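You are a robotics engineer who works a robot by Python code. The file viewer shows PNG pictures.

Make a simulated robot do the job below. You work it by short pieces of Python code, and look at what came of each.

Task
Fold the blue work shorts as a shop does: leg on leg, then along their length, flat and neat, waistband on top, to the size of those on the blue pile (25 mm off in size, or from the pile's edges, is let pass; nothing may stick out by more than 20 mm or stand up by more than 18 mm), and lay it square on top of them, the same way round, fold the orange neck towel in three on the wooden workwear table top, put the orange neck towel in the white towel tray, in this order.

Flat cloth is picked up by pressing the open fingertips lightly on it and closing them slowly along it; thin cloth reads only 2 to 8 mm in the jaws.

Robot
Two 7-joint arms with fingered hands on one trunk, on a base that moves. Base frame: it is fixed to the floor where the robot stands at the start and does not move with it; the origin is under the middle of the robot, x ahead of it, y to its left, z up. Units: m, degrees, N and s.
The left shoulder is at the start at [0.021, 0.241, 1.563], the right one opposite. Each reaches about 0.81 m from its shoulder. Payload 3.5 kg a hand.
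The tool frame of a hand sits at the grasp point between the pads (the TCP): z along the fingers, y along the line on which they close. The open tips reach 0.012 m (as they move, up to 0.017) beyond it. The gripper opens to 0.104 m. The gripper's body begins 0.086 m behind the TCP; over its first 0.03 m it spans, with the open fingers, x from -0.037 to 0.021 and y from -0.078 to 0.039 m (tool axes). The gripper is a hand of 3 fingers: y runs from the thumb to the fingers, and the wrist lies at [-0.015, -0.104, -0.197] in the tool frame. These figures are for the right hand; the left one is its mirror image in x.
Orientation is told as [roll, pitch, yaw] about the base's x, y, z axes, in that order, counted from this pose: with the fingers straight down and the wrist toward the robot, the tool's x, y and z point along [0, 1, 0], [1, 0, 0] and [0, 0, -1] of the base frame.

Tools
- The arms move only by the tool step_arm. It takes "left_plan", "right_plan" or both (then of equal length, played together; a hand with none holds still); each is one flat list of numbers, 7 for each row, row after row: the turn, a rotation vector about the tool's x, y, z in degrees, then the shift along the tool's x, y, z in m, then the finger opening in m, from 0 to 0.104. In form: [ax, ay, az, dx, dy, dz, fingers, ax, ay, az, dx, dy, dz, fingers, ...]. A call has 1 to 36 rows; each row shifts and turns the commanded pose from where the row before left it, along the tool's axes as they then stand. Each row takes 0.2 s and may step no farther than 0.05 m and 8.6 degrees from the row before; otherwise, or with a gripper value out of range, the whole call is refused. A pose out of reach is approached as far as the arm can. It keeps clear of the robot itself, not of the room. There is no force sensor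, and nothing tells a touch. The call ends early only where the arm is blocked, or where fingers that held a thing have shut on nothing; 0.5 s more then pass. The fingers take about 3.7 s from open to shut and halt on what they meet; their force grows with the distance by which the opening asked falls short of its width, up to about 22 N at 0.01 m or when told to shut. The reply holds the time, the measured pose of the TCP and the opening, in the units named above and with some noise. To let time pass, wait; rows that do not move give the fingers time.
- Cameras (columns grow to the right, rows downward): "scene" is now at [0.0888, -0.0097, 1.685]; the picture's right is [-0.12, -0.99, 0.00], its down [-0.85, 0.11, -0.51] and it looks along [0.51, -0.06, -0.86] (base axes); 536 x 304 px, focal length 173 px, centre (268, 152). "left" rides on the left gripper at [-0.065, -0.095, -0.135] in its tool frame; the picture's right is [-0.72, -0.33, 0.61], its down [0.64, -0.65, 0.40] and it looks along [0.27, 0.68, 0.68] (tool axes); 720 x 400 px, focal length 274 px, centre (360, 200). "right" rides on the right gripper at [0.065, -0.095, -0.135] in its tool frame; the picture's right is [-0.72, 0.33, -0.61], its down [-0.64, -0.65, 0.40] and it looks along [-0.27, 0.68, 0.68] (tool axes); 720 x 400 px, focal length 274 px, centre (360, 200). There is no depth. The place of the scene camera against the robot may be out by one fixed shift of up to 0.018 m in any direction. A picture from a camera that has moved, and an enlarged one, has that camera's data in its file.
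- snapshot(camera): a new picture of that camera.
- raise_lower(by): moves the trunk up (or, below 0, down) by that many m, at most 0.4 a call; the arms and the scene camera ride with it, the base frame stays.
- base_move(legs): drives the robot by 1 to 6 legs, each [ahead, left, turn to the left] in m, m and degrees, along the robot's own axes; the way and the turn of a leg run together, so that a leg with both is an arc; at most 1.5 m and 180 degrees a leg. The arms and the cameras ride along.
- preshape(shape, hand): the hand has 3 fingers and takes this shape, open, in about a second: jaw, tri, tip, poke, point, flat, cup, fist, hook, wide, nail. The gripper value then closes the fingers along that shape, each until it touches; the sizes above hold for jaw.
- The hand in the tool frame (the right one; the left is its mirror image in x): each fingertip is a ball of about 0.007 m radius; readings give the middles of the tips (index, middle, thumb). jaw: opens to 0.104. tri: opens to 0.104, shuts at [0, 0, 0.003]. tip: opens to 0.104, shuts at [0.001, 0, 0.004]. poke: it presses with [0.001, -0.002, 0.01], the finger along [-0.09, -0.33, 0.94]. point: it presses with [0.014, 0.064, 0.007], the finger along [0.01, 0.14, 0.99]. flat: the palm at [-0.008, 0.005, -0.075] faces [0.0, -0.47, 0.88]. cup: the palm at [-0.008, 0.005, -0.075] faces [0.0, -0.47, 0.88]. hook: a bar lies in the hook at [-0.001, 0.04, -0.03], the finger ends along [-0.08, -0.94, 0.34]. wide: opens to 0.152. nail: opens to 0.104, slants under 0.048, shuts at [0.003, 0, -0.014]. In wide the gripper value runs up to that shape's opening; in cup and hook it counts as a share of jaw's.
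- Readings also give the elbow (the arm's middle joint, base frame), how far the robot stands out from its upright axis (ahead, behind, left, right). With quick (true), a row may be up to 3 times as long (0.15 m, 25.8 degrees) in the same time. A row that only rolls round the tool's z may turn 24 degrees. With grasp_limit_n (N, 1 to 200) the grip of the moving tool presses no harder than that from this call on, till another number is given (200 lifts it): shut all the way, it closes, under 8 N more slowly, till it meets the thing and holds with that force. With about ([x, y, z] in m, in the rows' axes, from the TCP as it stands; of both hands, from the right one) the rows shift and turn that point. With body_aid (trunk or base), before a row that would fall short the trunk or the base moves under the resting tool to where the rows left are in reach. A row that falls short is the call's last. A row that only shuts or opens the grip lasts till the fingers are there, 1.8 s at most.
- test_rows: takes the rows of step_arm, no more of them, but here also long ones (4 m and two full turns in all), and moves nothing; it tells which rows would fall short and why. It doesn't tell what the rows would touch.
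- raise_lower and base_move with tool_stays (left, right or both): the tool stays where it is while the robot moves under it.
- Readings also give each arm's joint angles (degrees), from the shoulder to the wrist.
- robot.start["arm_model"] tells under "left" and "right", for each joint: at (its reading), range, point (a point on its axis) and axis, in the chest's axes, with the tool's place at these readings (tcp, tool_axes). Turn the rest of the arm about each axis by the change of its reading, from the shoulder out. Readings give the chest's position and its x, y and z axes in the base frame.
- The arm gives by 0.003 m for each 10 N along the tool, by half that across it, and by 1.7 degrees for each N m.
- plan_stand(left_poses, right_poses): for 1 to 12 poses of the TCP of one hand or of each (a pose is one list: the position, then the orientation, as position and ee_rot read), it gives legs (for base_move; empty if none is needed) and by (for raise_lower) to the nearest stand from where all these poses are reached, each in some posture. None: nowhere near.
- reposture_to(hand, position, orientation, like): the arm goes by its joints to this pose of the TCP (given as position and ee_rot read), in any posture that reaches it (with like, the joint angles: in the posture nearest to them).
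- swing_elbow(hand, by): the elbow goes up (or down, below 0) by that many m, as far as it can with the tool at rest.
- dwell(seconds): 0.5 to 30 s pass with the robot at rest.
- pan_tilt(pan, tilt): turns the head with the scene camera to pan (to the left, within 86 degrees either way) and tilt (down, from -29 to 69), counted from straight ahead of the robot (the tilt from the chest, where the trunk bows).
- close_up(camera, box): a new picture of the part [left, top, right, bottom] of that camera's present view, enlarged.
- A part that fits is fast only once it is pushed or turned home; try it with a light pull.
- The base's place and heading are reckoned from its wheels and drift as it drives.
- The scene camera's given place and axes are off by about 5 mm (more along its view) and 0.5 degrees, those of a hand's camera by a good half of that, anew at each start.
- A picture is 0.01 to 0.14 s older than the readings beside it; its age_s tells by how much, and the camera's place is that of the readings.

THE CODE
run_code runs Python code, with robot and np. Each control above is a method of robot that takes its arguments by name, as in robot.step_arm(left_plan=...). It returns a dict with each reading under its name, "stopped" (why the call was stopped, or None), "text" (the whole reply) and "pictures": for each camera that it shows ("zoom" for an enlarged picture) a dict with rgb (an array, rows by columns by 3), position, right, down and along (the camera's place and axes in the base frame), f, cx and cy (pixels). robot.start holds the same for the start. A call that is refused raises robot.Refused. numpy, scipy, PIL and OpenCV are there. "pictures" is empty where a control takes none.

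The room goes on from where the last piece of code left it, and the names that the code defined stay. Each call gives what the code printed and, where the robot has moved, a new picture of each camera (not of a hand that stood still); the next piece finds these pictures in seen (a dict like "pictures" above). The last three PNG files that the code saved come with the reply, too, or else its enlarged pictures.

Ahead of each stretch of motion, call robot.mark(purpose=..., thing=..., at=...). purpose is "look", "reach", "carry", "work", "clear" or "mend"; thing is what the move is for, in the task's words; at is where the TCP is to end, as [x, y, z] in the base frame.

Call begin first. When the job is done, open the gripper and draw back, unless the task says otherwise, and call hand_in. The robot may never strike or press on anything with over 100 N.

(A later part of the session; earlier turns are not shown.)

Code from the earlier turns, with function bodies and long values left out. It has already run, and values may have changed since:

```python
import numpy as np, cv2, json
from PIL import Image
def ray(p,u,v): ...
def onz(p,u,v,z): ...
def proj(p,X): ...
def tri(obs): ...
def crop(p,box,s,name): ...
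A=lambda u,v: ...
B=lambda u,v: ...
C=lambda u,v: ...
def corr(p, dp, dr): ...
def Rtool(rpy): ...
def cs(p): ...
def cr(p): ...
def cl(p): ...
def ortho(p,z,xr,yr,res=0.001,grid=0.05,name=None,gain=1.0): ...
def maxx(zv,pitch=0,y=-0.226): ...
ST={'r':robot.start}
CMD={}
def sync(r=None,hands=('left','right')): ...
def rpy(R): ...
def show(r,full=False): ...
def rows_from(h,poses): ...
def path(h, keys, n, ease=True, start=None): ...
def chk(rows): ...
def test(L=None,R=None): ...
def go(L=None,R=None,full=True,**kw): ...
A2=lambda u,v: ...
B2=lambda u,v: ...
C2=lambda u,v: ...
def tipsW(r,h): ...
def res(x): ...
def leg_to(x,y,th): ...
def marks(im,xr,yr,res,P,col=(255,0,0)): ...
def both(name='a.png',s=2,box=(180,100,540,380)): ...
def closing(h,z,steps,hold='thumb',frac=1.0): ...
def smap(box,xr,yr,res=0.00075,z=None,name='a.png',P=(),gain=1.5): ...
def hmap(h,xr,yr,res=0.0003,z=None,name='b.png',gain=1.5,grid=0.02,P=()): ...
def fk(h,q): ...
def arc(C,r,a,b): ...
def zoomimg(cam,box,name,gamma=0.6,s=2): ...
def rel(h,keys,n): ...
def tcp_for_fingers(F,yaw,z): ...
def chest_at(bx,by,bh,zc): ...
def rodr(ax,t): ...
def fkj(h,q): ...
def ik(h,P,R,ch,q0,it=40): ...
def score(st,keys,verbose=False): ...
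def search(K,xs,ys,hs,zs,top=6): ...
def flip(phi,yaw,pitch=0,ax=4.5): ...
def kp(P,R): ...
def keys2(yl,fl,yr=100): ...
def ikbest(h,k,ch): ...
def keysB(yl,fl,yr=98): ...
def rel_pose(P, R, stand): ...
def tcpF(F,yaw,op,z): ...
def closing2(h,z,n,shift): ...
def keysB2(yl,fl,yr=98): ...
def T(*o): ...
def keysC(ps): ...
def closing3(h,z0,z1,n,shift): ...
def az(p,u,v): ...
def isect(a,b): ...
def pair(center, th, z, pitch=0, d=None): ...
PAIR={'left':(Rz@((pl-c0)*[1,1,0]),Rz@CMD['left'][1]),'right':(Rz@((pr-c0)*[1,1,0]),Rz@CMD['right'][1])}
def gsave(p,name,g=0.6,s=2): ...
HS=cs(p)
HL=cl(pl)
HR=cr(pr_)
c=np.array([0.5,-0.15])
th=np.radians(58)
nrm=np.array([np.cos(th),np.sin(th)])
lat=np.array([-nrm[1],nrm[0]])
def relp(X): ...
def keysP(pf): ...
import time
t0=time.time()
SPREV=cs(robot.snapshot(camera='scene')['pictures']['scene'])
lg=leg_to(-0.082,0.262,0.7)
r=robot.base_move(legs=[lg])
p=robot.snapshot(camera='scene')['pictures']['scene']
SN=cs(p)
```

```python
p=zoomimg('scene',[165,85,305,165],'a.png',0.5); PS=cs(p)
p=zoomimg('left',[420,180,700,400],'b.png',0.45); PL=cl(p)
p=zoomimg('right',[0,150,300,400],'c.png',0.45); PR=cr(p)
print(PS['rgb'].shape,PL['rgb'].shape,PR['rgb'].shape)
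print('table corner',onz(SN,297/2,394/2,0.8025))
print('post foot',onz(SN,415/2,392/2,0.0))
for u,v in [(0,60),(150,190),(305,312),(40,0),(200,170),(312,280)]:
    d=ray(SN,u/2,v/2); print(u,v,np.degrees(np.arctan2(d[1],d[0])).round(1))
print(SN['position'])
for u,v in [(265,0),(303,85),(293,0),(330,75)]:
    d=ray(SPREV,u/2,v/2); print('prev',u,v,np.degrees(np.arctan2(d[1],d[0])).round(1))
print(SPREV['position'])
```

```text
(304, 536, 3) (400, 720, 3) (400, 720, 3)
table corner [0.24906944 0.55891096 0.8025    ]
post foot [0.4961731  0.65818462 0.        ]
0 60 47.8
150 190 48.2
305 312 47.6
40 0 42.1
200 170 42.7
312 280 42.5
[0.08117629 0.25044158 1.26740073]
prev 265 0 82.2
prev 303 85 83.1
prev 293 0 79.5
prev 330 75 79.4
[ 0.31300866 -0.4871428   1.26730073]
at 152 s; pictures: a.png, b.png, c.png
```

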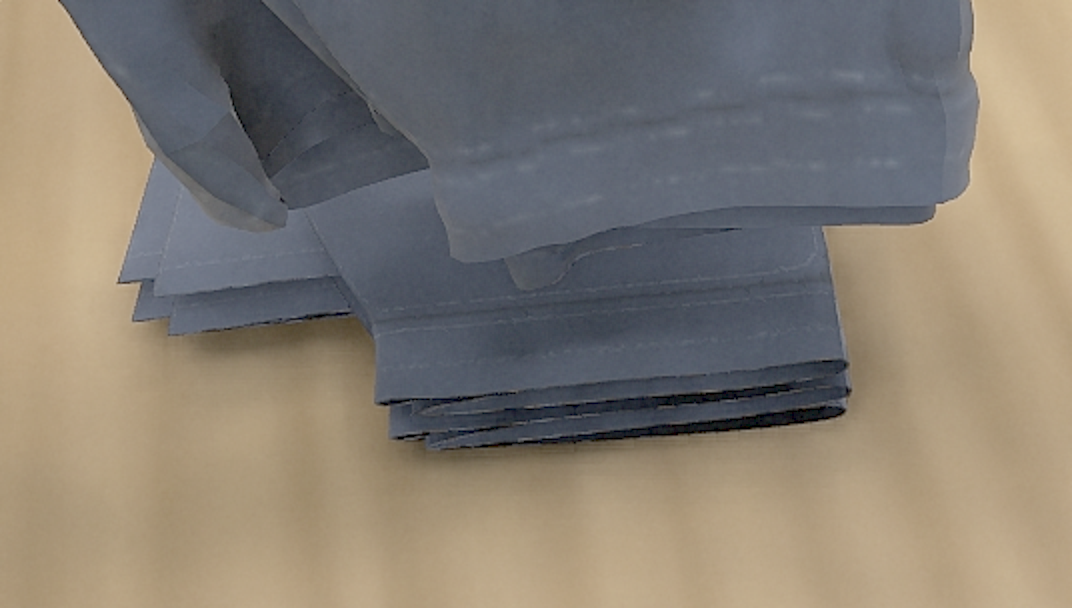

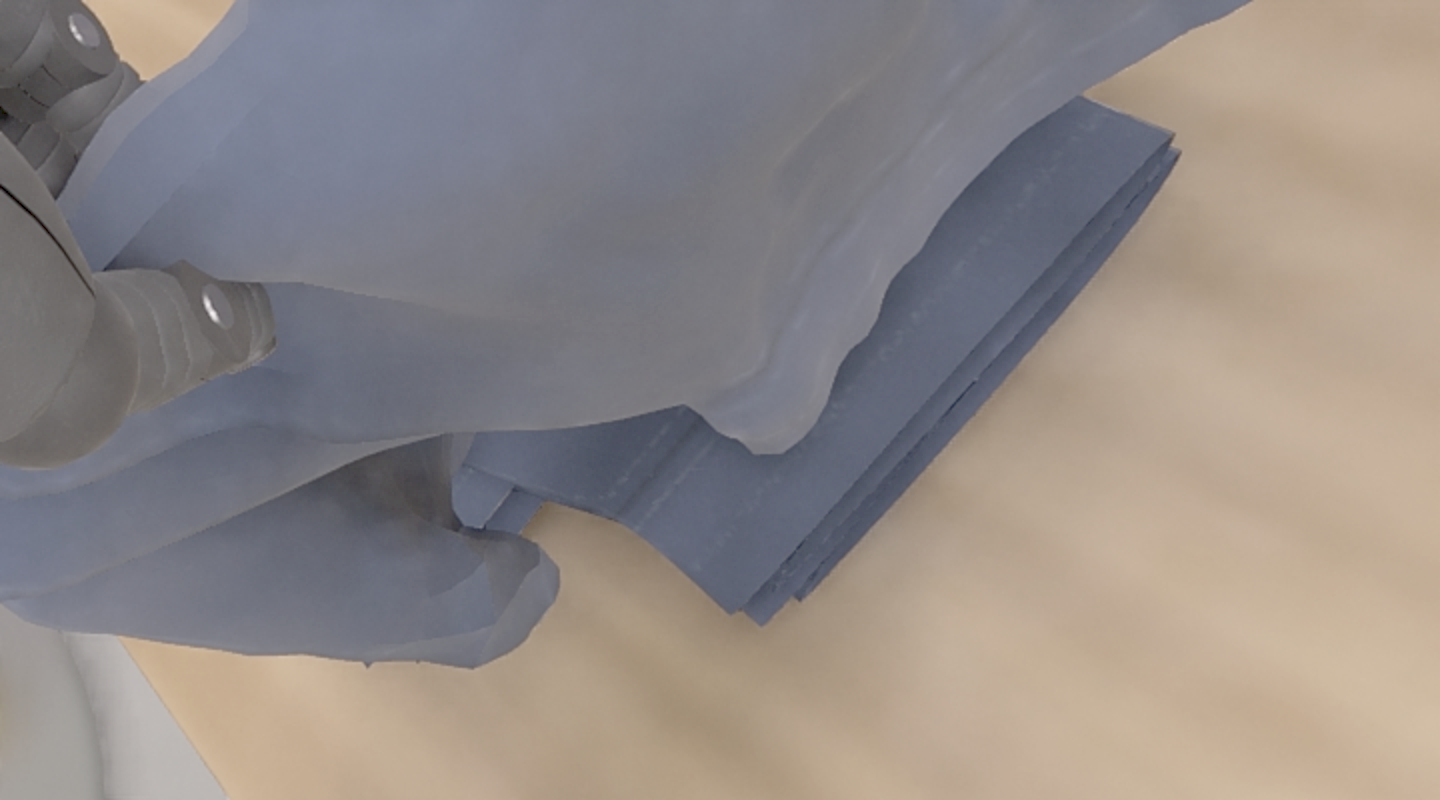

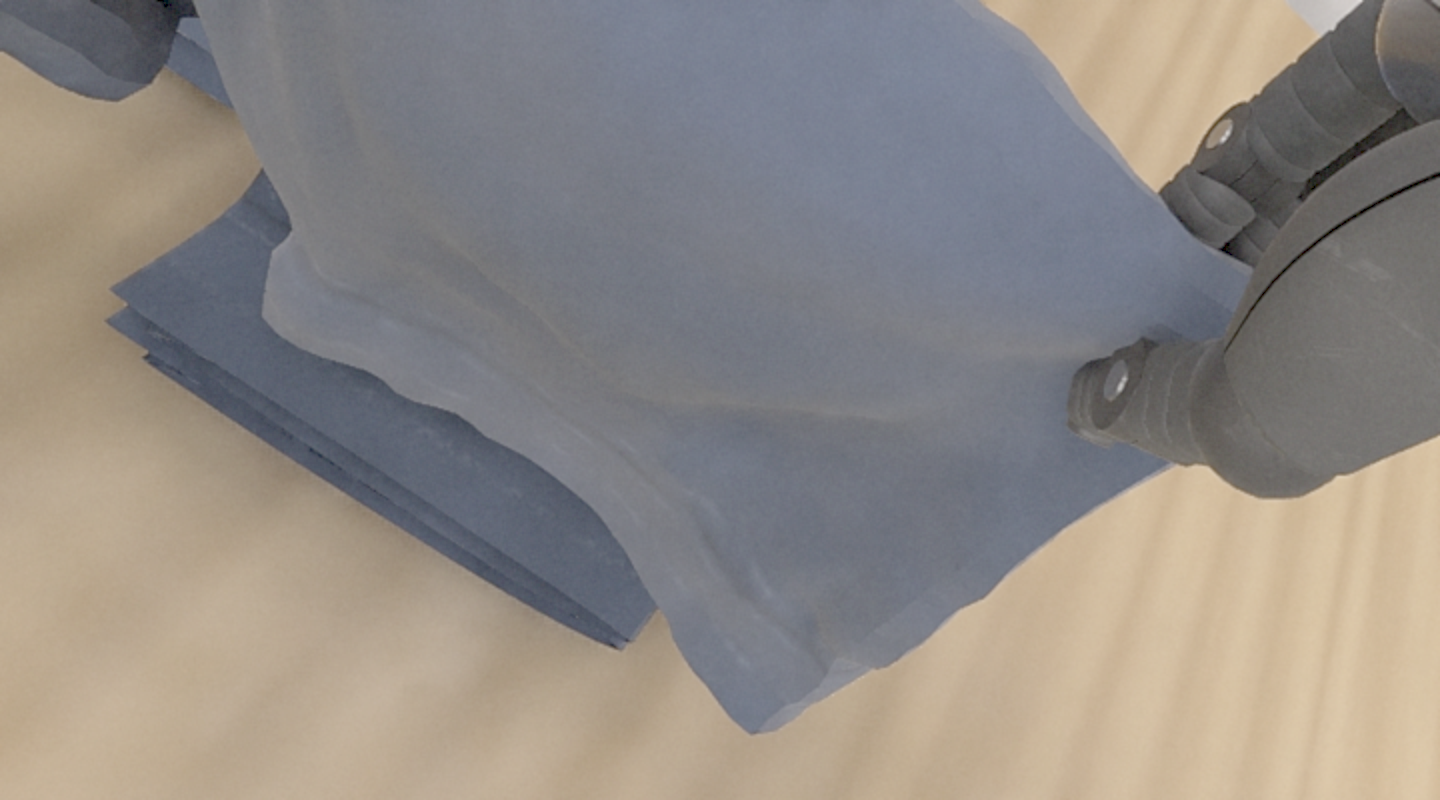

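```python
for nm,o in [('pile waistL',((PS,376,402),(PL,730,612),(PR,110,290))),('pile waistR',((PS,846,362),(PL,1173,134),(PR,630,640))),
             ('hang waistL',((PS,465,260),(PL,765,453),(PR,266,315))),('hang hem',((PS,275,225),(PL,555,580),(PR,110,98)))]:
    X,e=T(*o); print(nm,X,np.array(e).tolist())
print('hem outer',onz(PS,118/2,282/2,0.833),onz(PS,155/2,294/2,0.836), 'low',onz(PS,133/2,320/2,0.81))
print('pile right side', onz(PS,822/2,228/2,0.84), onz(PS,846/2,362/2,0.84))
# post
def isect2(p,a,q,b):
    A=np.array([[np.cos(np.radians(a)),-np.cos(np.radians(b))],[np.sin(np.radians(a)),-np.sin(np.radians(b))]]); t=np.linalg.solve(A,np.array(q)-np.array(p)); return np.array(p)+t[0]*A[:,0]
for a in (48,42.5):
    for b in (82.7,79.4): print(a,b,isect2([0.081,0.250],a,[0.313,-0.487+0.024],b).round(3))
```

```text
pile waistL [0.3998 0.3812 0.8378] [[-1.3, -0.3], [-0.3, 0.1], [1.5, 1.5]]
pile waistR [0.3981 0.1917 0.8369] [[-0.2, -0.2], [-0.8, 0.8], [0.6, 0.8]]
hang waistL [0.4103 0.3332 0.903 ] [[-2.7, 0.5], [2.6, -1.7], [2.0, -0.5]]
hang hem [0.4271 0.3974 0.9117] [[-0.1, 0.2], [-1.6, -2.4], [-3.1, 1.1]]
hem outer [0.47897896 0.49398537 0.833     ] [0.46772136 0.47584833 0.836     ] low [0.47712866 0.49721672 0.81      ]
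pile right side [0.4676693  0.19244497 0.84      ] [0.39553264 0.19196527 0.84      ]
48 82.7 [0.458 0.669]
48 79.4 [0.542 0.762]
42.5 82.7 [0.447 0.586]
42.5 79.4 [0.522 0.654]
at 152 s; pictures: none, as the robot has not moved
```

```python
def pairpath(keys,n,ease=True):
    Ls=[];Rs=[]
    for k in keys:
        a,b=pair(k[0],k[1],k[2],k[3]); Ls.append(a+tuple(k[4:])); Rs.append(b+tuple(k[4:]))
    return path('left',Ls,n,ease),path('right',Rs,n,ease)
YC=0.315
L,Rr_=pairpath([((0.461,0.311),0.5,1.04,0,0.06),((0.47,YC),0.5,1.003,2,0.045),((0.53,YC),0.5,0.94,8,0.09)],14)
test(L,Rr_)
def keysQ(pf):
    ks=[pair((0.53,YC),0.5,0.94,8),pair((0.612,YC),0.5,0.862,pf),pair((0.665,YC),0.5,0.875,pf)]
    return {'left':[kp(*k[0][:2]) for k in ks],'right':[kp(*k[1][:2]) for k in ks]}
for st in [(0.05,0.17,0,1.165),(0.07,0.15,10,1.165),(0.08,0.1,15,1.165),(0.1,0.12,15,1.165)]:
    print(st); 
    K=keysQ(25); K={h:[[round(float(v),3) for v in k] for k in K[h]] for h in K}
    print(score(st,K,True))
```

```text
L (14, np.float64(1.17), np.float64(0.0157))
R (14, np.float64(1.17), np.float64(0.0157))
every row is in reach
left fingertips at the last pose, as now bent (base frame): [[0.533, 0.396, 0.935], [0.537, 0.413, 0.935], [0.517, 0.406, 0.939]]
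right fingertips at the last pose, as now bent (base frame): [[0.533, 0.23, 0.935], [0.536, 0.215, 0.934], [0.516, 0.221, 0.94]]
(0.05, 0.17, 0, 1.165)
left [0.53, 0.405, 0.94, -2.2, 10.7, -15.8] [ 72.  58. -58. 119.  66. -82.  40.] 0.0 25.3 [0.296 0.653 1.091]
left [0.612, 0.405, 0.862, -7.5, 26.9, -17.5] [ 82.  39. -75.  74.  79. -78.  20.] 0.0 37.2 [0.372 0.577 1.092]
left [0.665, 0.405, 0.875, -7.5, 26.9, -17.5] [ 86.  27. -75.  51.  81. -79.   8.] 0.0 25.9 [0.404 0.525 1.106]
right [0.53, 0.225, 0.94, 0.3, 11.0, 2.5] [ 96.   6. -88.  95.  61. -90.  86.] 0.0 25.4 [ 0.431 -0.072  1.147]
right [0.612, 0.225, 0.862, 1.0, 28.0, 2.8] [ 88. -10. -85.  41.  72. -80.  49.] 0.0 13.2 [0.416 0.009 1.109]
right [0.665, 0.225, 0.875, 1.0, 28.0, 2.8] [ 89. -14. -79.  25.  68. -79.  38.] 0.0453 -0.1 [0.411 0.03  1.118]
-90.7287729695439
(0.07, 0.15, 10, 1.165)
left [0.53, 0.405, 0.94, -2.2, 10.7, -15.8] [ 78.  47. -65. 113.  67. -81.  36.] 0.0 31.3 [0.28  0.639 1.092]
left [0.612, 0.405, 0.862, -7.5, 26.9, -17.5] [ 84.  25. -78.  65.  79. -78.  14.] 0.0 37.1 [0.36  0.551 1.094]
left [0.665, 0.405, 0.875, -7.5, 26.9, -17.5] [ 88.  10. -74.  34.  79. -79.  -2.] 0.0 8.6 [0.394 0.478 1.111]
right [0.53, 0.225, 0.94, 0.3, 11.0, 2.5] [ 99.  15. -91. 107.  64. -92.  99.] 0.0 22.6 [ 0.492 -0.073  1.16 ]
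right [0.612, 0.225, 0.862, 1.0, 28.0, 2.8] [ 90.   9. -90.  68.  74. -81.  68.] 0.0 32.3 [ 0.487 -0.042  1.113]
right [0.665, 0.225, 0.875, 1.0, 28.0, 2.8] [ 90.   2. -85.  46.  73. -81.  53.] 0.0 20.9 [ 0.48  -0.002  1.117]
8.640045292478952
(0.08, 0.1, 15, 1.165)
left [0.53, 0.405, 0.94, -2.2, 10.7, -15.8] [ 77.  46. -63. 107.  69. -80.  26.] 0.0 35.3 [0.25  0.602 1.089]
left [0.612, 0.405, 0.862, -7.5, 26.9, -17.5] [ 85.  21. -76.  56.  80. -79.   4.] 0.0 31.0 [0.346 0.506 1.094]
left [0.665, 0.405, 0.875, -7.5, 26.9, -17.5] [ 92.  -4. -67.   4.  76. -77. -22.] 0.0085 -20.7 [0.394 0.384 1.134]
right [0.53, 0.225, 0.94, 0.3, 11.0, 2.5] [ 99.  12. -92. 104.  64. -95. 104.] 0.0 20.5 [ 0.518 -0.069  1.161]
right [0.612, 0.225, 0.862, 1.0, 28.0, 2.8] [ 90.   9. -90.  68.  74. -81.  73.] 0.0 31.9 [ 0.511 -0.053  1.114]
right [0.665, 0.225, 0.875, 1.0, 28.0, 2.8] [ 90.   3. -86.  48.  74. -81.  59.] 0.0 23.0 [ 0.504 -0.021  1.117]
-37.68576573224611
(0.1, 0.12, 15, 1.165)
left [0.53, 0.405, 0.94, -2.2, 10.7, -15.8] [ 78.  47. -65. 114.  68. -80.  32.] 0.0 30.4 [0.267 0.625 1.092]
left [0.612, 0.405, 0.862, -7.5, 26.9, -17.5] [ 84.  25. -79.  67.  80. -78.  12.] 0.0 37.0 [0.356 0.541 1.094]
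left [0.665, 0.405, 0.875, -7.5, 26.9, -17.5] [ 88.  10. -75.  38.  80. -79.  -3.] 0.0 13.3 [0.394 0.475 1.109]
right [0.53, 0.225, 0.94, 0.3, 11.0, 2.5] [102.  15. -94. 111.  66. -94. 109.] 0.0 21.1 [ 0.54  -0.063  1.174]
right [0.612, 0.225, 0.862, 1.0, 28.0, 2.8] [ 91.  14. -93.  79.  74. -81.  79.] 0.0 33.7 [ 0.536 -0.061  1.117]
right [0.665, 0.225, 0.875, 1.0, 28.0, 2.8] [ 91.  10. -89.  63.  75. -82.  66.] 0.0 33.2 [ 0.534 -0.039  1.12 ]
13.299348788136577
at 152 s; pictures: scene
```

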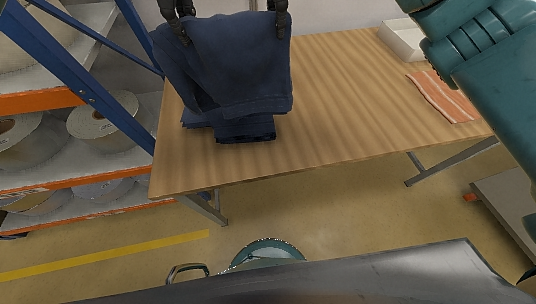

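```python
robot.mark(purpose='carry',thing='blue work shorts',at=[0.612,0.315,0.862])
r=go(L,Rr_)
p=zoomimg('scene',[150,40,330,170],'a.png',0.5); PS2=cs(p)
pl=robot.snapshot(camera='left')['pictures']['left']; pr_=robot.snapshot(camera='right')['pictures']['right']
gsave(pl,'b.png',0.5); gsave(pr_,'c.png',0.5); HL=cl(pl); HR=cr(pr_)
```

```text
t 154.9 stopped None
  left [0.5298, 0.4051, 0.9398] [-2.1, 10.6, -16.0] open 0.0017 elbow [0.264, 0.6189, 1.083] q [80.7, 25.2, -60.7, 79.3, 57.3, -82.5, 29.6]
     tips [[-0.0082, 0.0059, 0.0041], [0.0109, 0.0062, 0.0039], [-0.0032, -0.0121, 0.0025]] cmd [0.5299 0.4054 0.94  ]
  right [0.5297, 0.2249, 0.9405] [0.2, 10.9, 2.6] open 0.0 elbow [0.295, -0.009, 1.099] q [85.5, 13.0, -68.5, 74.3, 50.5, -87.5, 52.9]
     tips [[0.0044, 0.004, 0.0037], [-0.0095, 0.0065, 0.005], [-0.0026, -0.0138, 0.0027]] cmd [0.5301 0.2246 0.94  ]
  base [-0.0808, 0.2659, 1.1] out [0.68, 0.24, 0.42, 0.36] chest [-0.0228, 0.2678, 1.1641] [0.9864, 0.0167, -0.1634] travel [-0.259, 0.495]
at 157 s; pictures: scene, right, left, a.png, b.png, c.png
```

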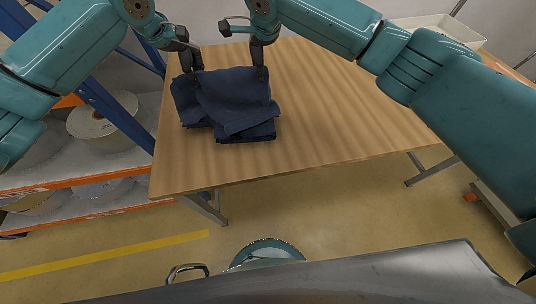

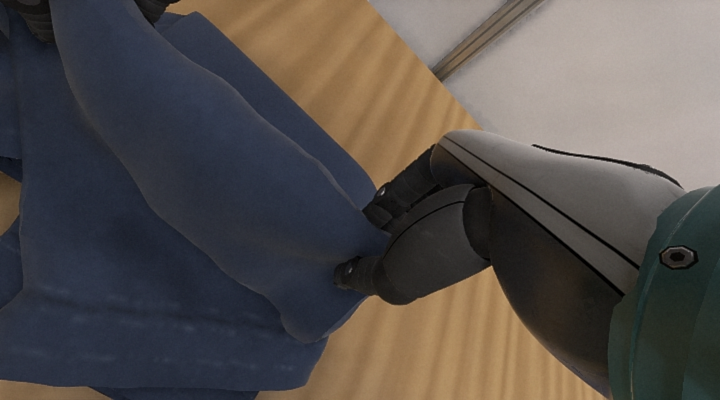

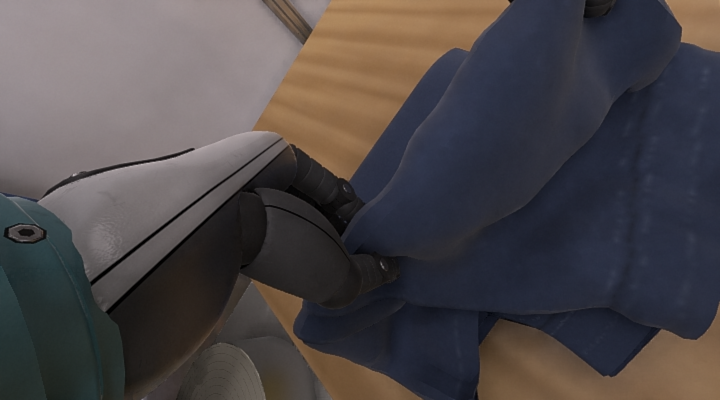

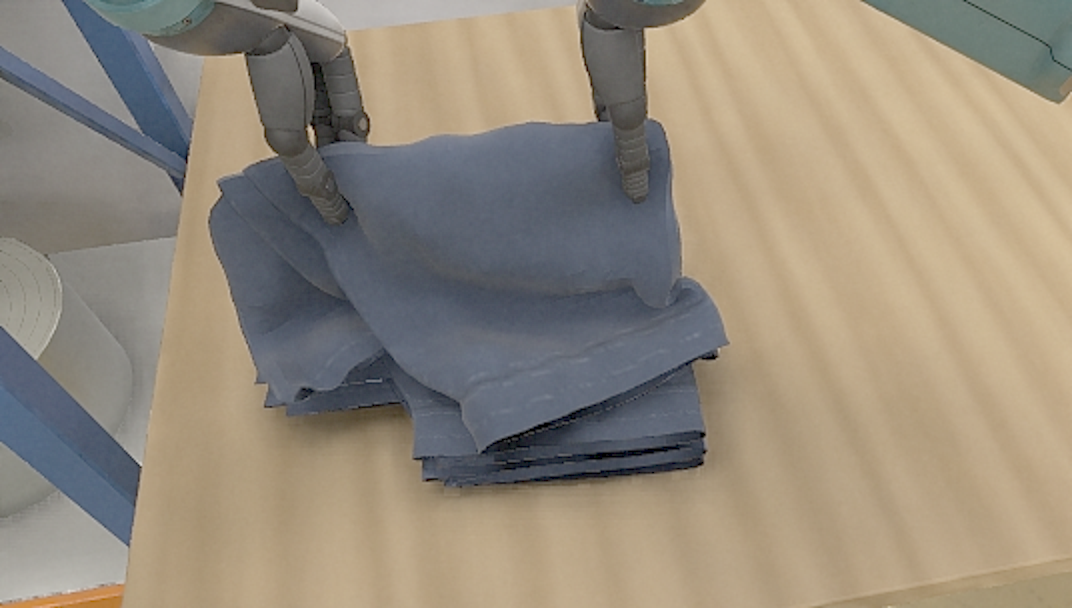

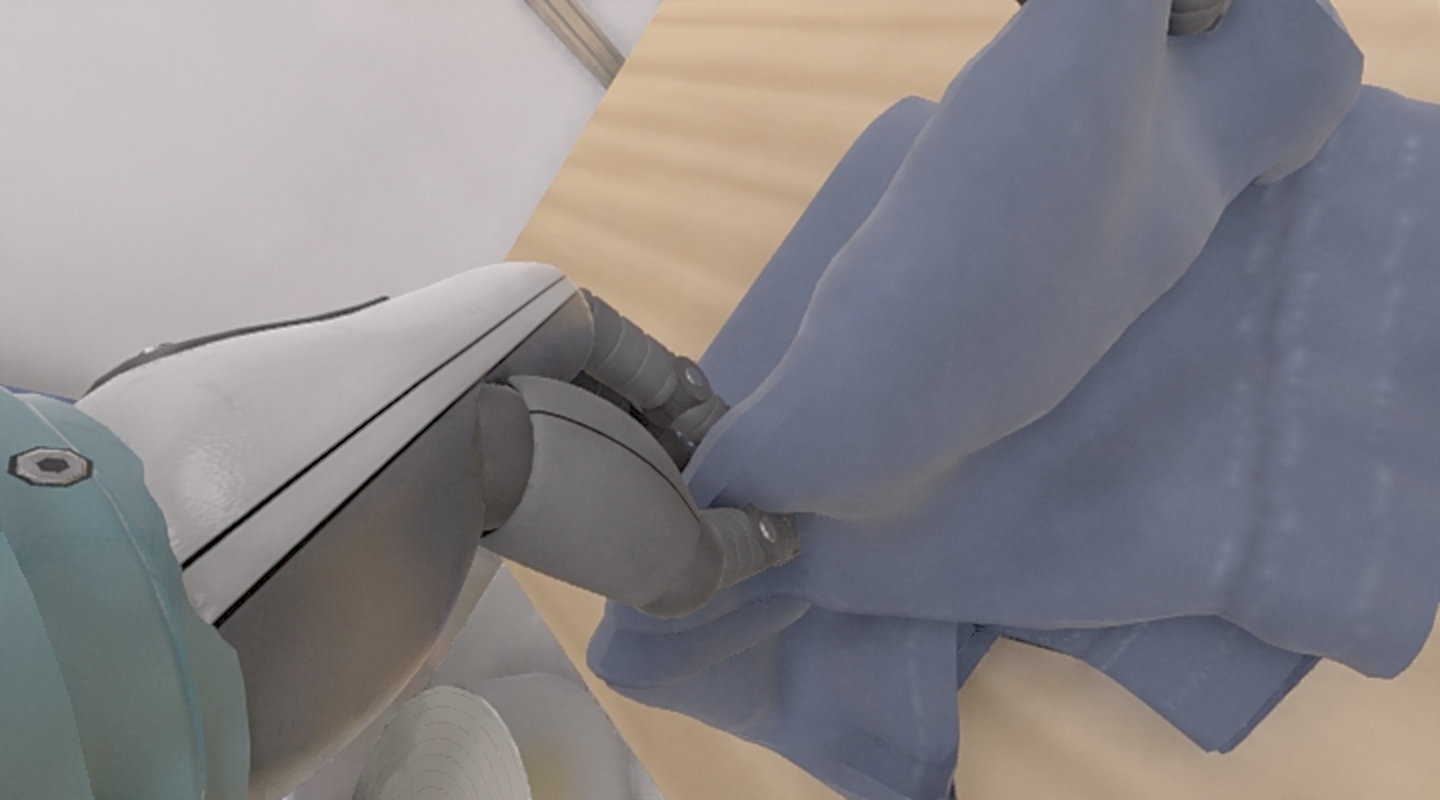

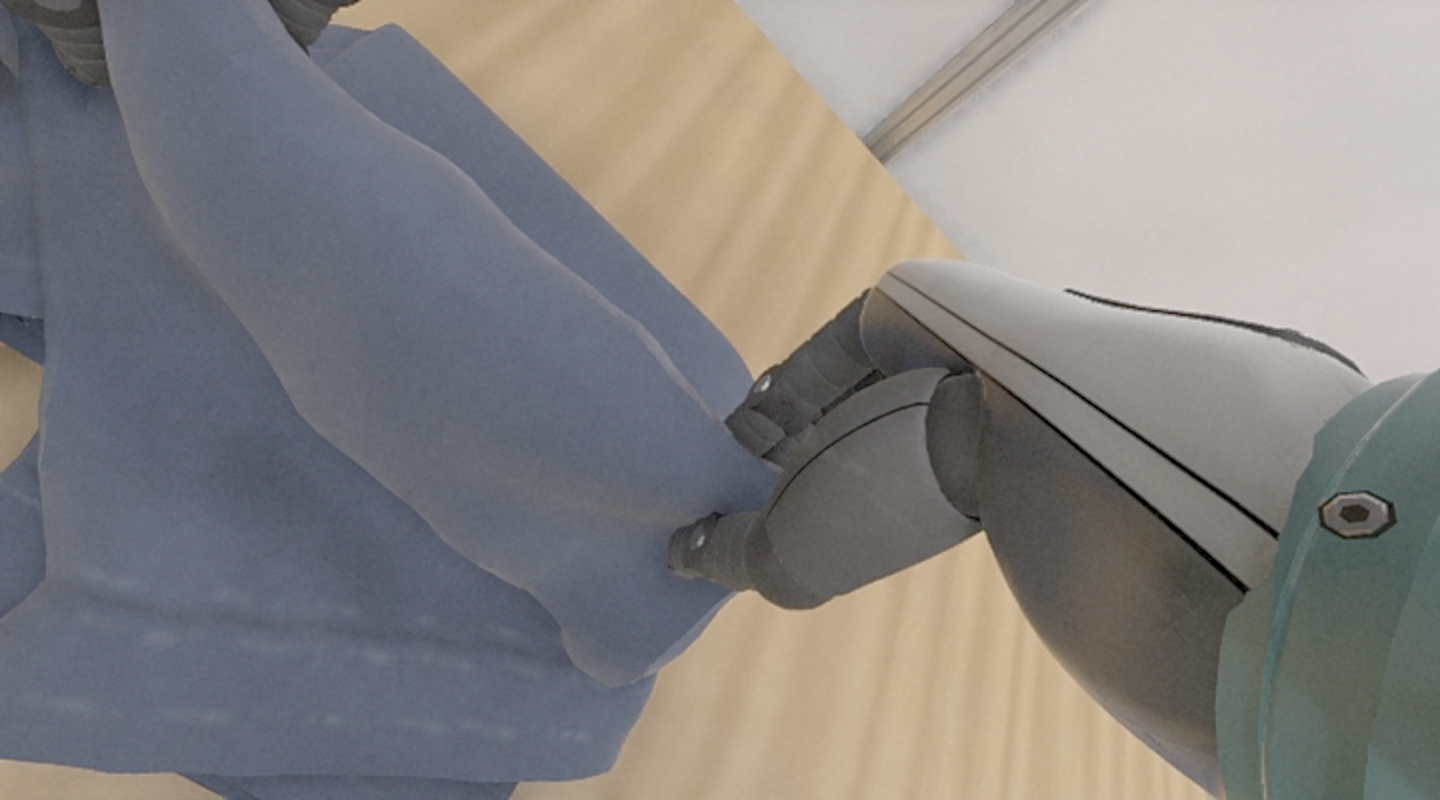

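```python
show(ST['r'])
print('waistL',T((PS2,480,450),(HL,1390,676)))
print('waistR',T((PS2,729,345),(HR,610,770)))
print('buckle',T((PS2,660,305),(HR,610,685),(HL,1360,75)))
for nm,(u,v) in dict(wl=(480,450),wr=(729,345),hem=(285,400),hem2=(385,355),wr2=(715,358),bandR=(690,280),bandL=(462,400)).items():
    print(nm,[onz(PS2,u/2,v/2,z).round(3).tolist() for z in (0.845,0.86,0.875)])
print('far right pile corner',onz(HL,910/2,97/2,0.838),' far left',onz(HR,392/2,25/2,0.84), 'far edge',onz(HL,705/2,355/2,0.838),onz(HR,745/2,365/2,0.838))
p=zoomimg('scene',[200,85,300,150],'a.png',0.5)
im=ortho(PS2,0.855,(0.33,0.70),(0.12,0.56),0.0005,0.05,None,1.8); Image.fromarray(im).save('b.png')
```

```text
t 154.9 stopped None
  left [0.5298, 0.4051, 0.9398] [-2.1, 10.6, -16.0] open 0.0017 elbow [0.264, 0.6189, 1.083] q [80.7, 25.2, -60.7, 79.3, 57.3, -82.5, 29.6]
  right [0.5297, 0.2249, 0.9405] [0.2, 10.9, 2.6] open 0.0 elbow [0.295, -0.009, 1.099] q [85.5, 13.0, -68.5, 74.3, 50.5, -87.5, 52.9]
  base [-0.0808, 0.2659, 1.1] out [0.68, 0.24, 0.42, 0.36] chest [-0.0228, 0.2678, 1.1641] [0.9864, 0.0167, -0.1634] travel [-0.259, 0.495]
waistL (array([0.3869, 0.3338, 0.8561]), [[np.float64(0.2), np.float64(-0.1)], [np.float64(-0.2), np.float64(0.4)]])
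waistR (array([0.4572, 0.1668, 0.853 ]), [[np.float64(-0.2), np.float64(0.1)], [np.float64(0.4), np.float64(0.1)]])
buckle (array([0.4753, 0.2039, 0.8905]), [[np.float64(5.6), np.float64(-7.9)], [np.float64(-4.6), np.float64(1.4)], [np.float64(-3.1), np.float64(17.8)]])
wl [[0.395, 0.336, 0.845], [0.384, 0.333, 0.86], [0.373, 0.33, 0.875]]
wr [[0.465, 0.165, 0.845], [0.451, 0.168, 0.86], [0.437, 0.171, 0.875]]
hem [[0.451, 0.465, 0.845], [0.438, 0.458, 0.86], [0.425, 0.45, 0.875]]
hem2 [[0.483, 0.402, 0.845], [0.469, 0.396, 0.86], [0.455, 0.391, 0.875]]
wr2 [[0.454, 0.176, 0.845], [0.441, 0.179, 0.86], [0.428, 0.181, 0.875]]
bandR [[0.531, 0.184, 0.845], [0.515, 0.186, 0.86], [0.499, 0.188, 0.875]]
bandL [[0.437, 0.348, 0.845], [0.425, 0.345, 0.86], [0.412, 0.341, 0.875]]
far right pile corner [0.65660499 0.19593105 0.838     ]  far left [0.66069547 0.45873772 0.84      ] far edge [0.66640285 0.38211313 0.838     ] [0.66557324 0.20940908 0.838     ]
at 158 s; pictures: a.png, b.png
```

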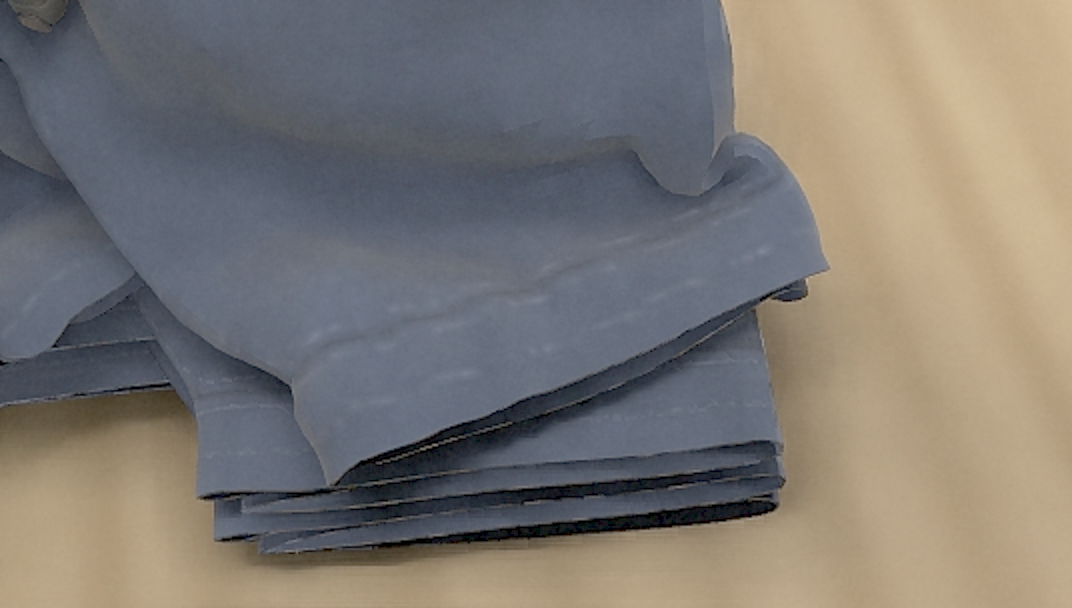

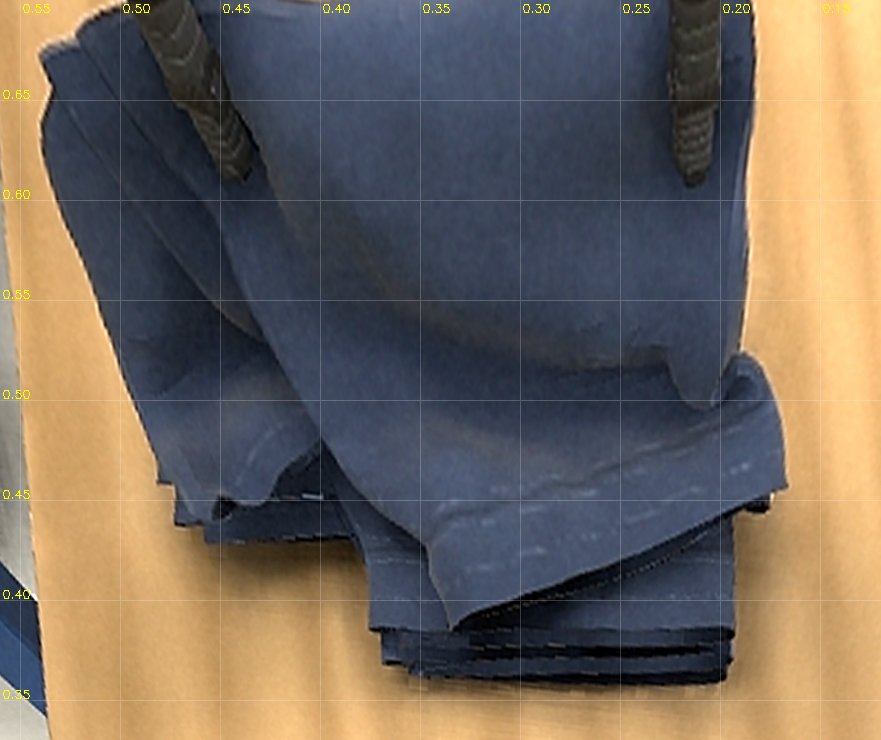

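```python
L,Rr_=pairpath([((0.505,YC),0.5,1.02,2,0.085),((0.465,YC),0.5,1.065,-2,0.06),((0.42,YC),0.5,1.055,-4,0.05)],14)
test(L,Rr_)
```

```text
L (14, np.float64(1.24), np.float64(0.0213))
R (14, np.float64(1.24), np.float64(0.0213))
every row is in reach
left fingertips at the last pose, as now bent (base frame): [[0.423, 0.396, 1.051], [0.429, 0.414, 1.051], [0.407, 0.405, 1.052]]
right fingertips at the last pose, as now bent (base frame): [[0.424, 0.23, 1.051], [0.428, 0.215, 1.05], [0.406, 0.221, 1.052]]
at 158 s; pictures: scene
```

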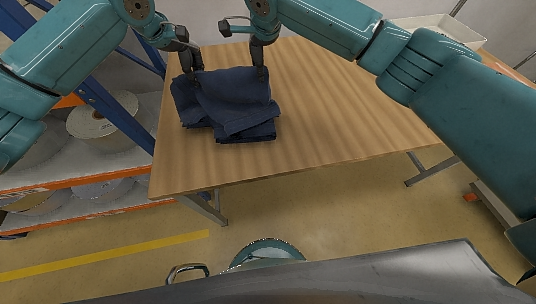

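```python
robot.mark(purpose='mend',thing='blue work shorts',at=[0.42,0.315,1.055])
r=go(L,Rr_)
p=zoomimg('scene',[120,20,330,180],'a.png',0.5); PS2=cs(p)
pl=robot.snapshot(camera='left')['pictures']['left']; pr_=robot.snapshot(camera='right')['pictures']['right']
gsave(pl,'b.png',0.5); gsave(pr_,'c.png',0.5); HL=cl(pl); HR=cr(pr_)
```

```text
t 161.5 stopped None
  left [0.4194, 0.4052, 1.0548] [1.1, -1.1, -15.3] open 0.0016 elbow [0.24, 0.677, 1.115] q [85.1, 37.3, -54.5, 119.3, 58.7, -98.2, 51.2]
     tips [[-0.0082, 0.0059, 0.0041], [0.0109, 0.0062, 0.0039], [-0.0032, -0.0121, 0.0025]] cmd [0.4199 0.4054 1.055 ]
  right [0.4196, 0.2244, 1.055] [-0.3, -0.7, 2.6] open 0.0 elbow [0.291, -0.06, 1.165] q [98.1, 23.0, -71.2, 112.4, 57.3, -103.0, 77.9]
     tips [[0.0044, 0.004, 0.0037], [-0.0095, 0.0065, 0.005], [-0.0026, -0.0138, 0.0027]] cmd [0.4201 0.2246 1.055 ]
  base [-0.0809, 0.2659, 1.1] out [0.55, 0.24, 0.48, 0.4] chest [-0.0232, 0.2678, 1.1651] [0.9866, 0.0167, -0.1625] travel [-0.259, 0.495]
at 162 s; pictures: scene, right, left, a.png, b.png, c.png
```

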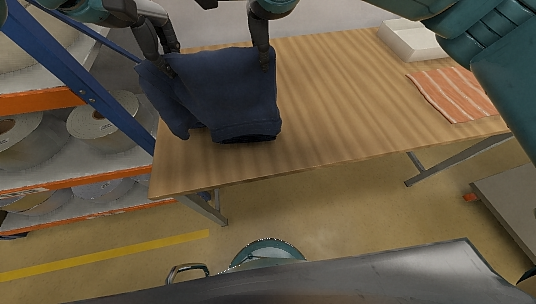

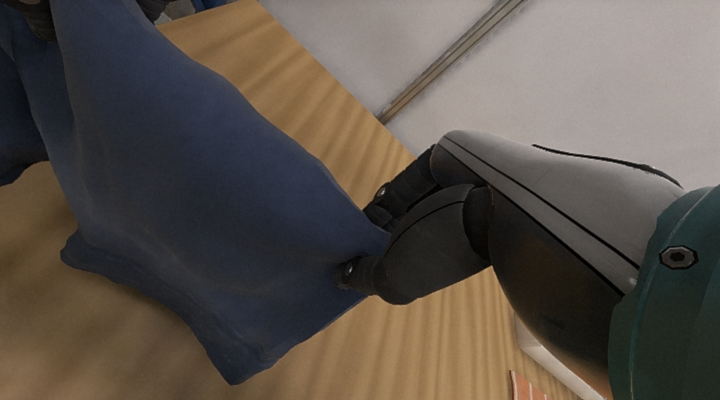

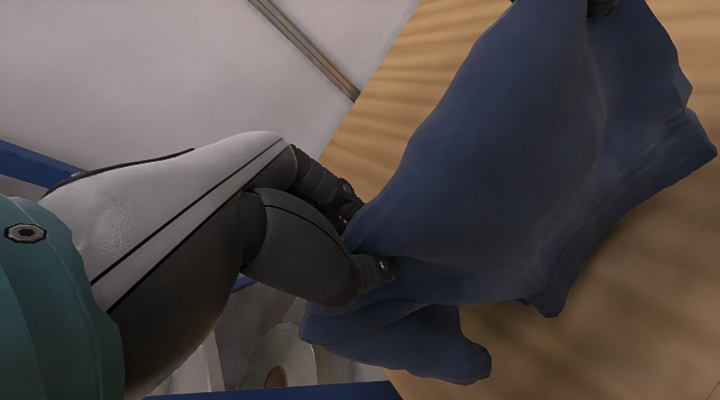

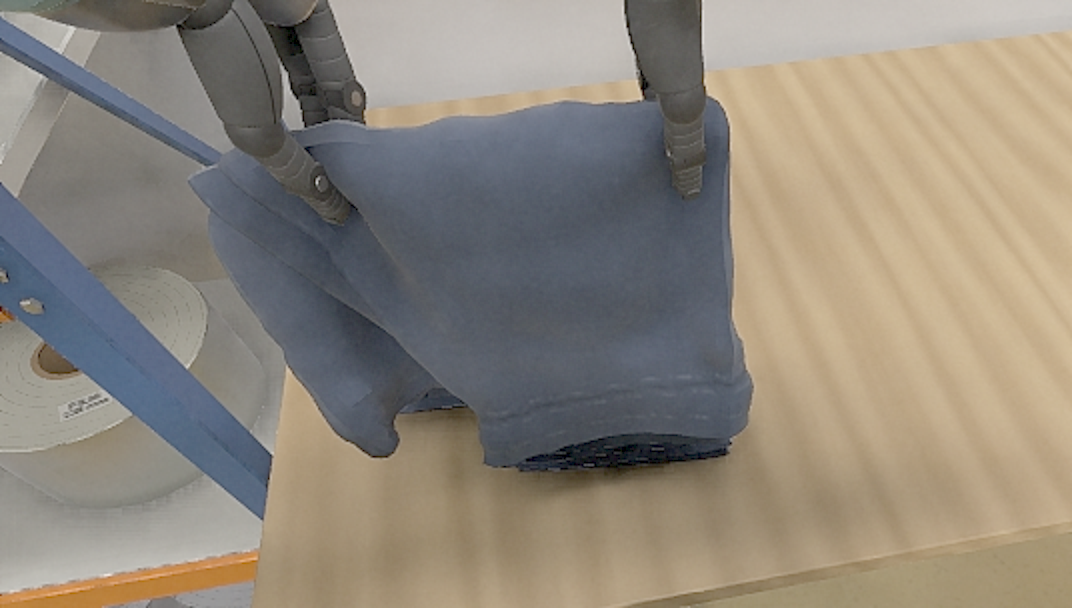

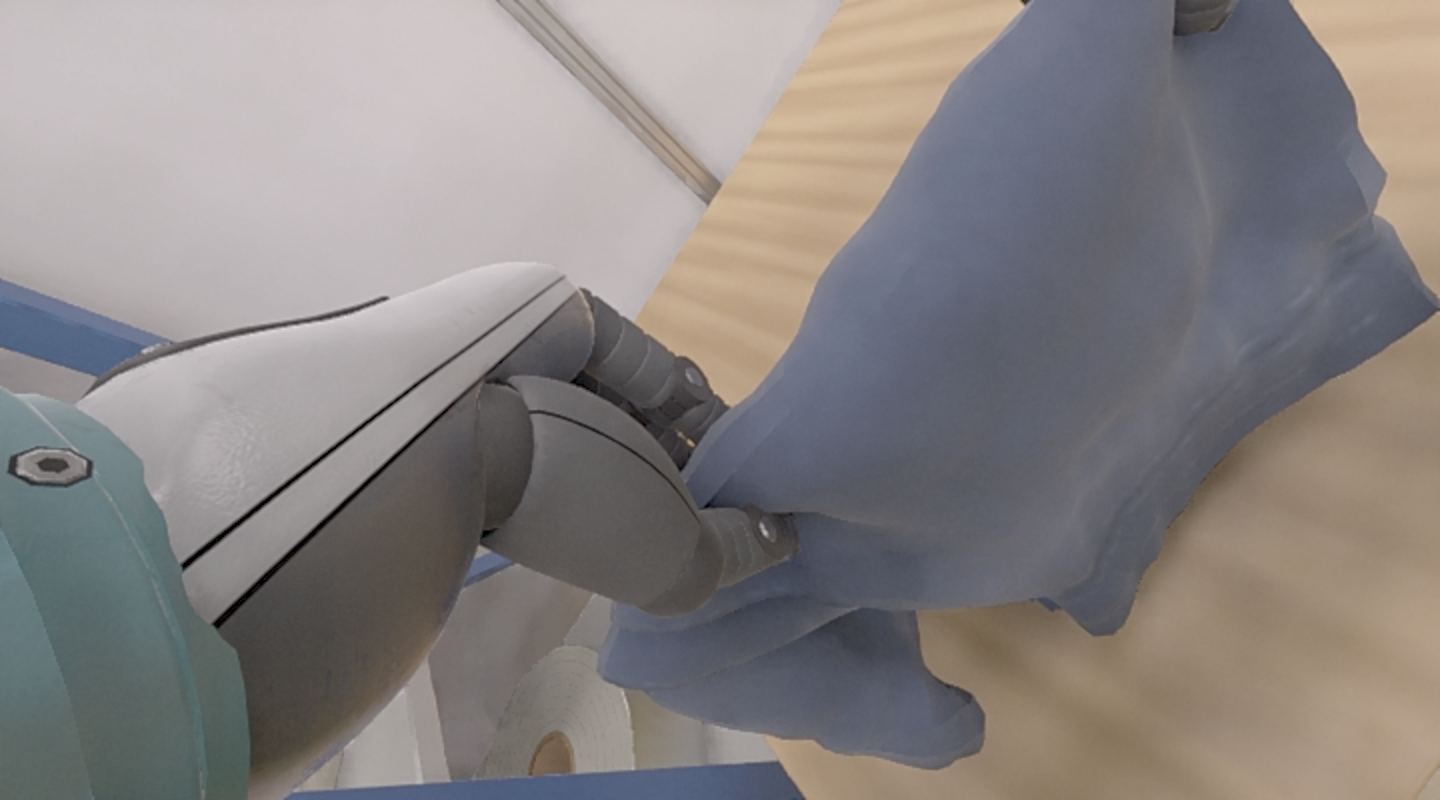

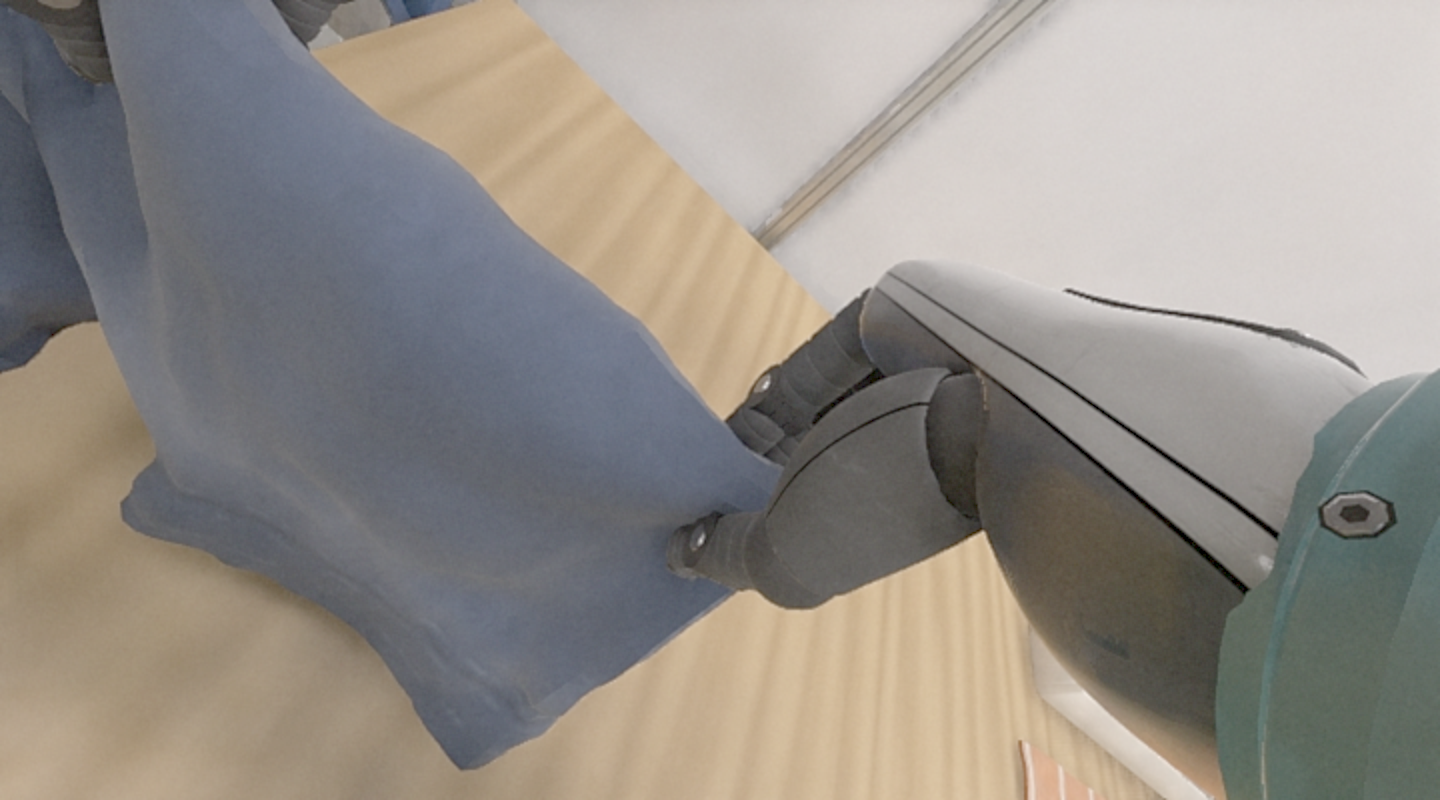

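```python
def TT(*o):
    X,e=T(*o); return X.tolist(),np.array(e).tolist()
print('waistL',TT((PS2,487,464),(HL,1105,634),(HR,125,515)))
print('waistR',TT((PS2,742,430),(HL,1438,308),(HR,465,768)))
print('hem',TT((PS2,385,455),(HL,975,735)))
print('bandR',TT((PS2,750,380),(HL,1378,215),(HR,535,735)))
p=zoomimg('scene',[195,105,295,160],'a.png',0.45)
```

```text
waistL ([0.3616, 0.3725, 0.8712], [[1.5, -0.4], [-0.9, 0.7], [-2.4, -0.2]])
waistR ([0.3493, 0.1963, 0.8939], [[-3.7, 2.6], [-1.2, -3.7], [3.9, 1.7]])
hem ([0.3716, 0.4454, 0.8793], [[-0.2, 0.0], [0.1, -0.2]])
bandR ([0.3708, 0.1868, 0.9243], [[-2.1, 0.9], [4.8, 1.5], [5.6, -2.0]])
at 162 s; pictures: a.png
```

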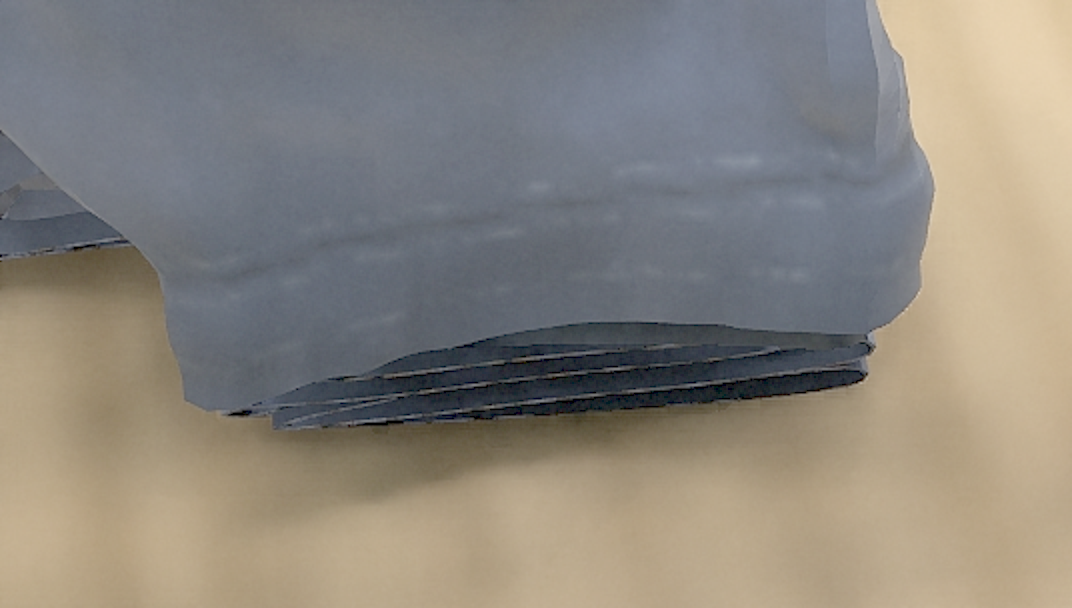

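```python
L,Rr_=pairpath([((0.392,YC),0.5,1.025,-4,0.045),((0.392,YC),0.5,0.998,-2,0.035),((0.44,YC),0.5,0.99,2,0.06),((0.505,YC),0.5,0.982,8,0.08)],18)
test(L,Rr_)
```

```text
L (18, np.float64(1.13), np.float64(0.0169))
R (18, np.float64(1.13), np.float64(0.0169))
every row is in reach
left fingertips at the last pose, as now bent (base frame): [[0.507, 0.396, 0.977], [0.513, 0.414, 0.977], [0.492, 0.406, 0.982]]
right fingertips at the last pose, as now bent (base frame): [[0.508, 0.23, 0.977], [0.511, 0.215, 0.976], [0.491, 0.221, 0.982]]
at 162 s; pictures: scene
```

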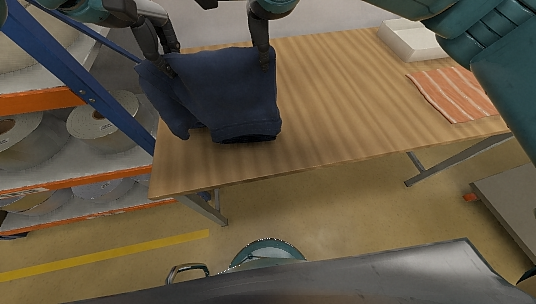

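```python
robot.mark(purpose='carry',thing='blue work shorts',at=[0.612,0.315,0.862])
r=go(L,Rr_)
p=zoomimg('scene',[150,40,330,170],'a.png',0.5); PS2=cs(p)
pl=robot.snapshot(camera='left')['pictures']['left']; pr_=robot.snapshot(camera='right')['pictures']['right']
gsave(pl,'b.png',0.5); gsave(pr_,'c.png',0.5); HL=cl(pl); HR=cr(pr_)
```

```text
t 166.4 stopped None
  left [0.5048, 0.4054, 0.9819] [-2.0, 10.6, -15.8] open 0.0016 elbow [0.262, 0.632, 1.099] q [83.5, 27.9, -59.4, 87.2, 60.1, -88.8, 34.0]
     tips [[-0.0082, 0.0059, 0.0041], [0.0109, 0.0062, 0.0039], [-0.0032, -0.0121, 0.0025]] cmd [0.5049 0.4054 0.982 ]
  right [0.5054, 0.2247, 0.9819] [0.4, 11.1, 2.4] open 0.0 elbow [0.298, -0.03, 1.145] q [95.0, 17.2, -76.9, 81.8, 61.5, -88.1, 60.4]
     tips [[0.0044, 0.004, 0.0037], [-0.0096, 0.006, 0.0052], [-0.0026, -0.0138, 0.0027]] cmd [0.5051 0.2246 0.982 ]
  base [-0.0808, 0.2659, 1.1] out [0.65, 0.24, 0.44, 0.37] chest [-0.0229, 0.2678, 1.1647] [0.9865, 0.0167, -0.163] travel [-0.259, 0.495]
at 167 s; pictures: scene, right, left, a.png, b.png, c.png
```

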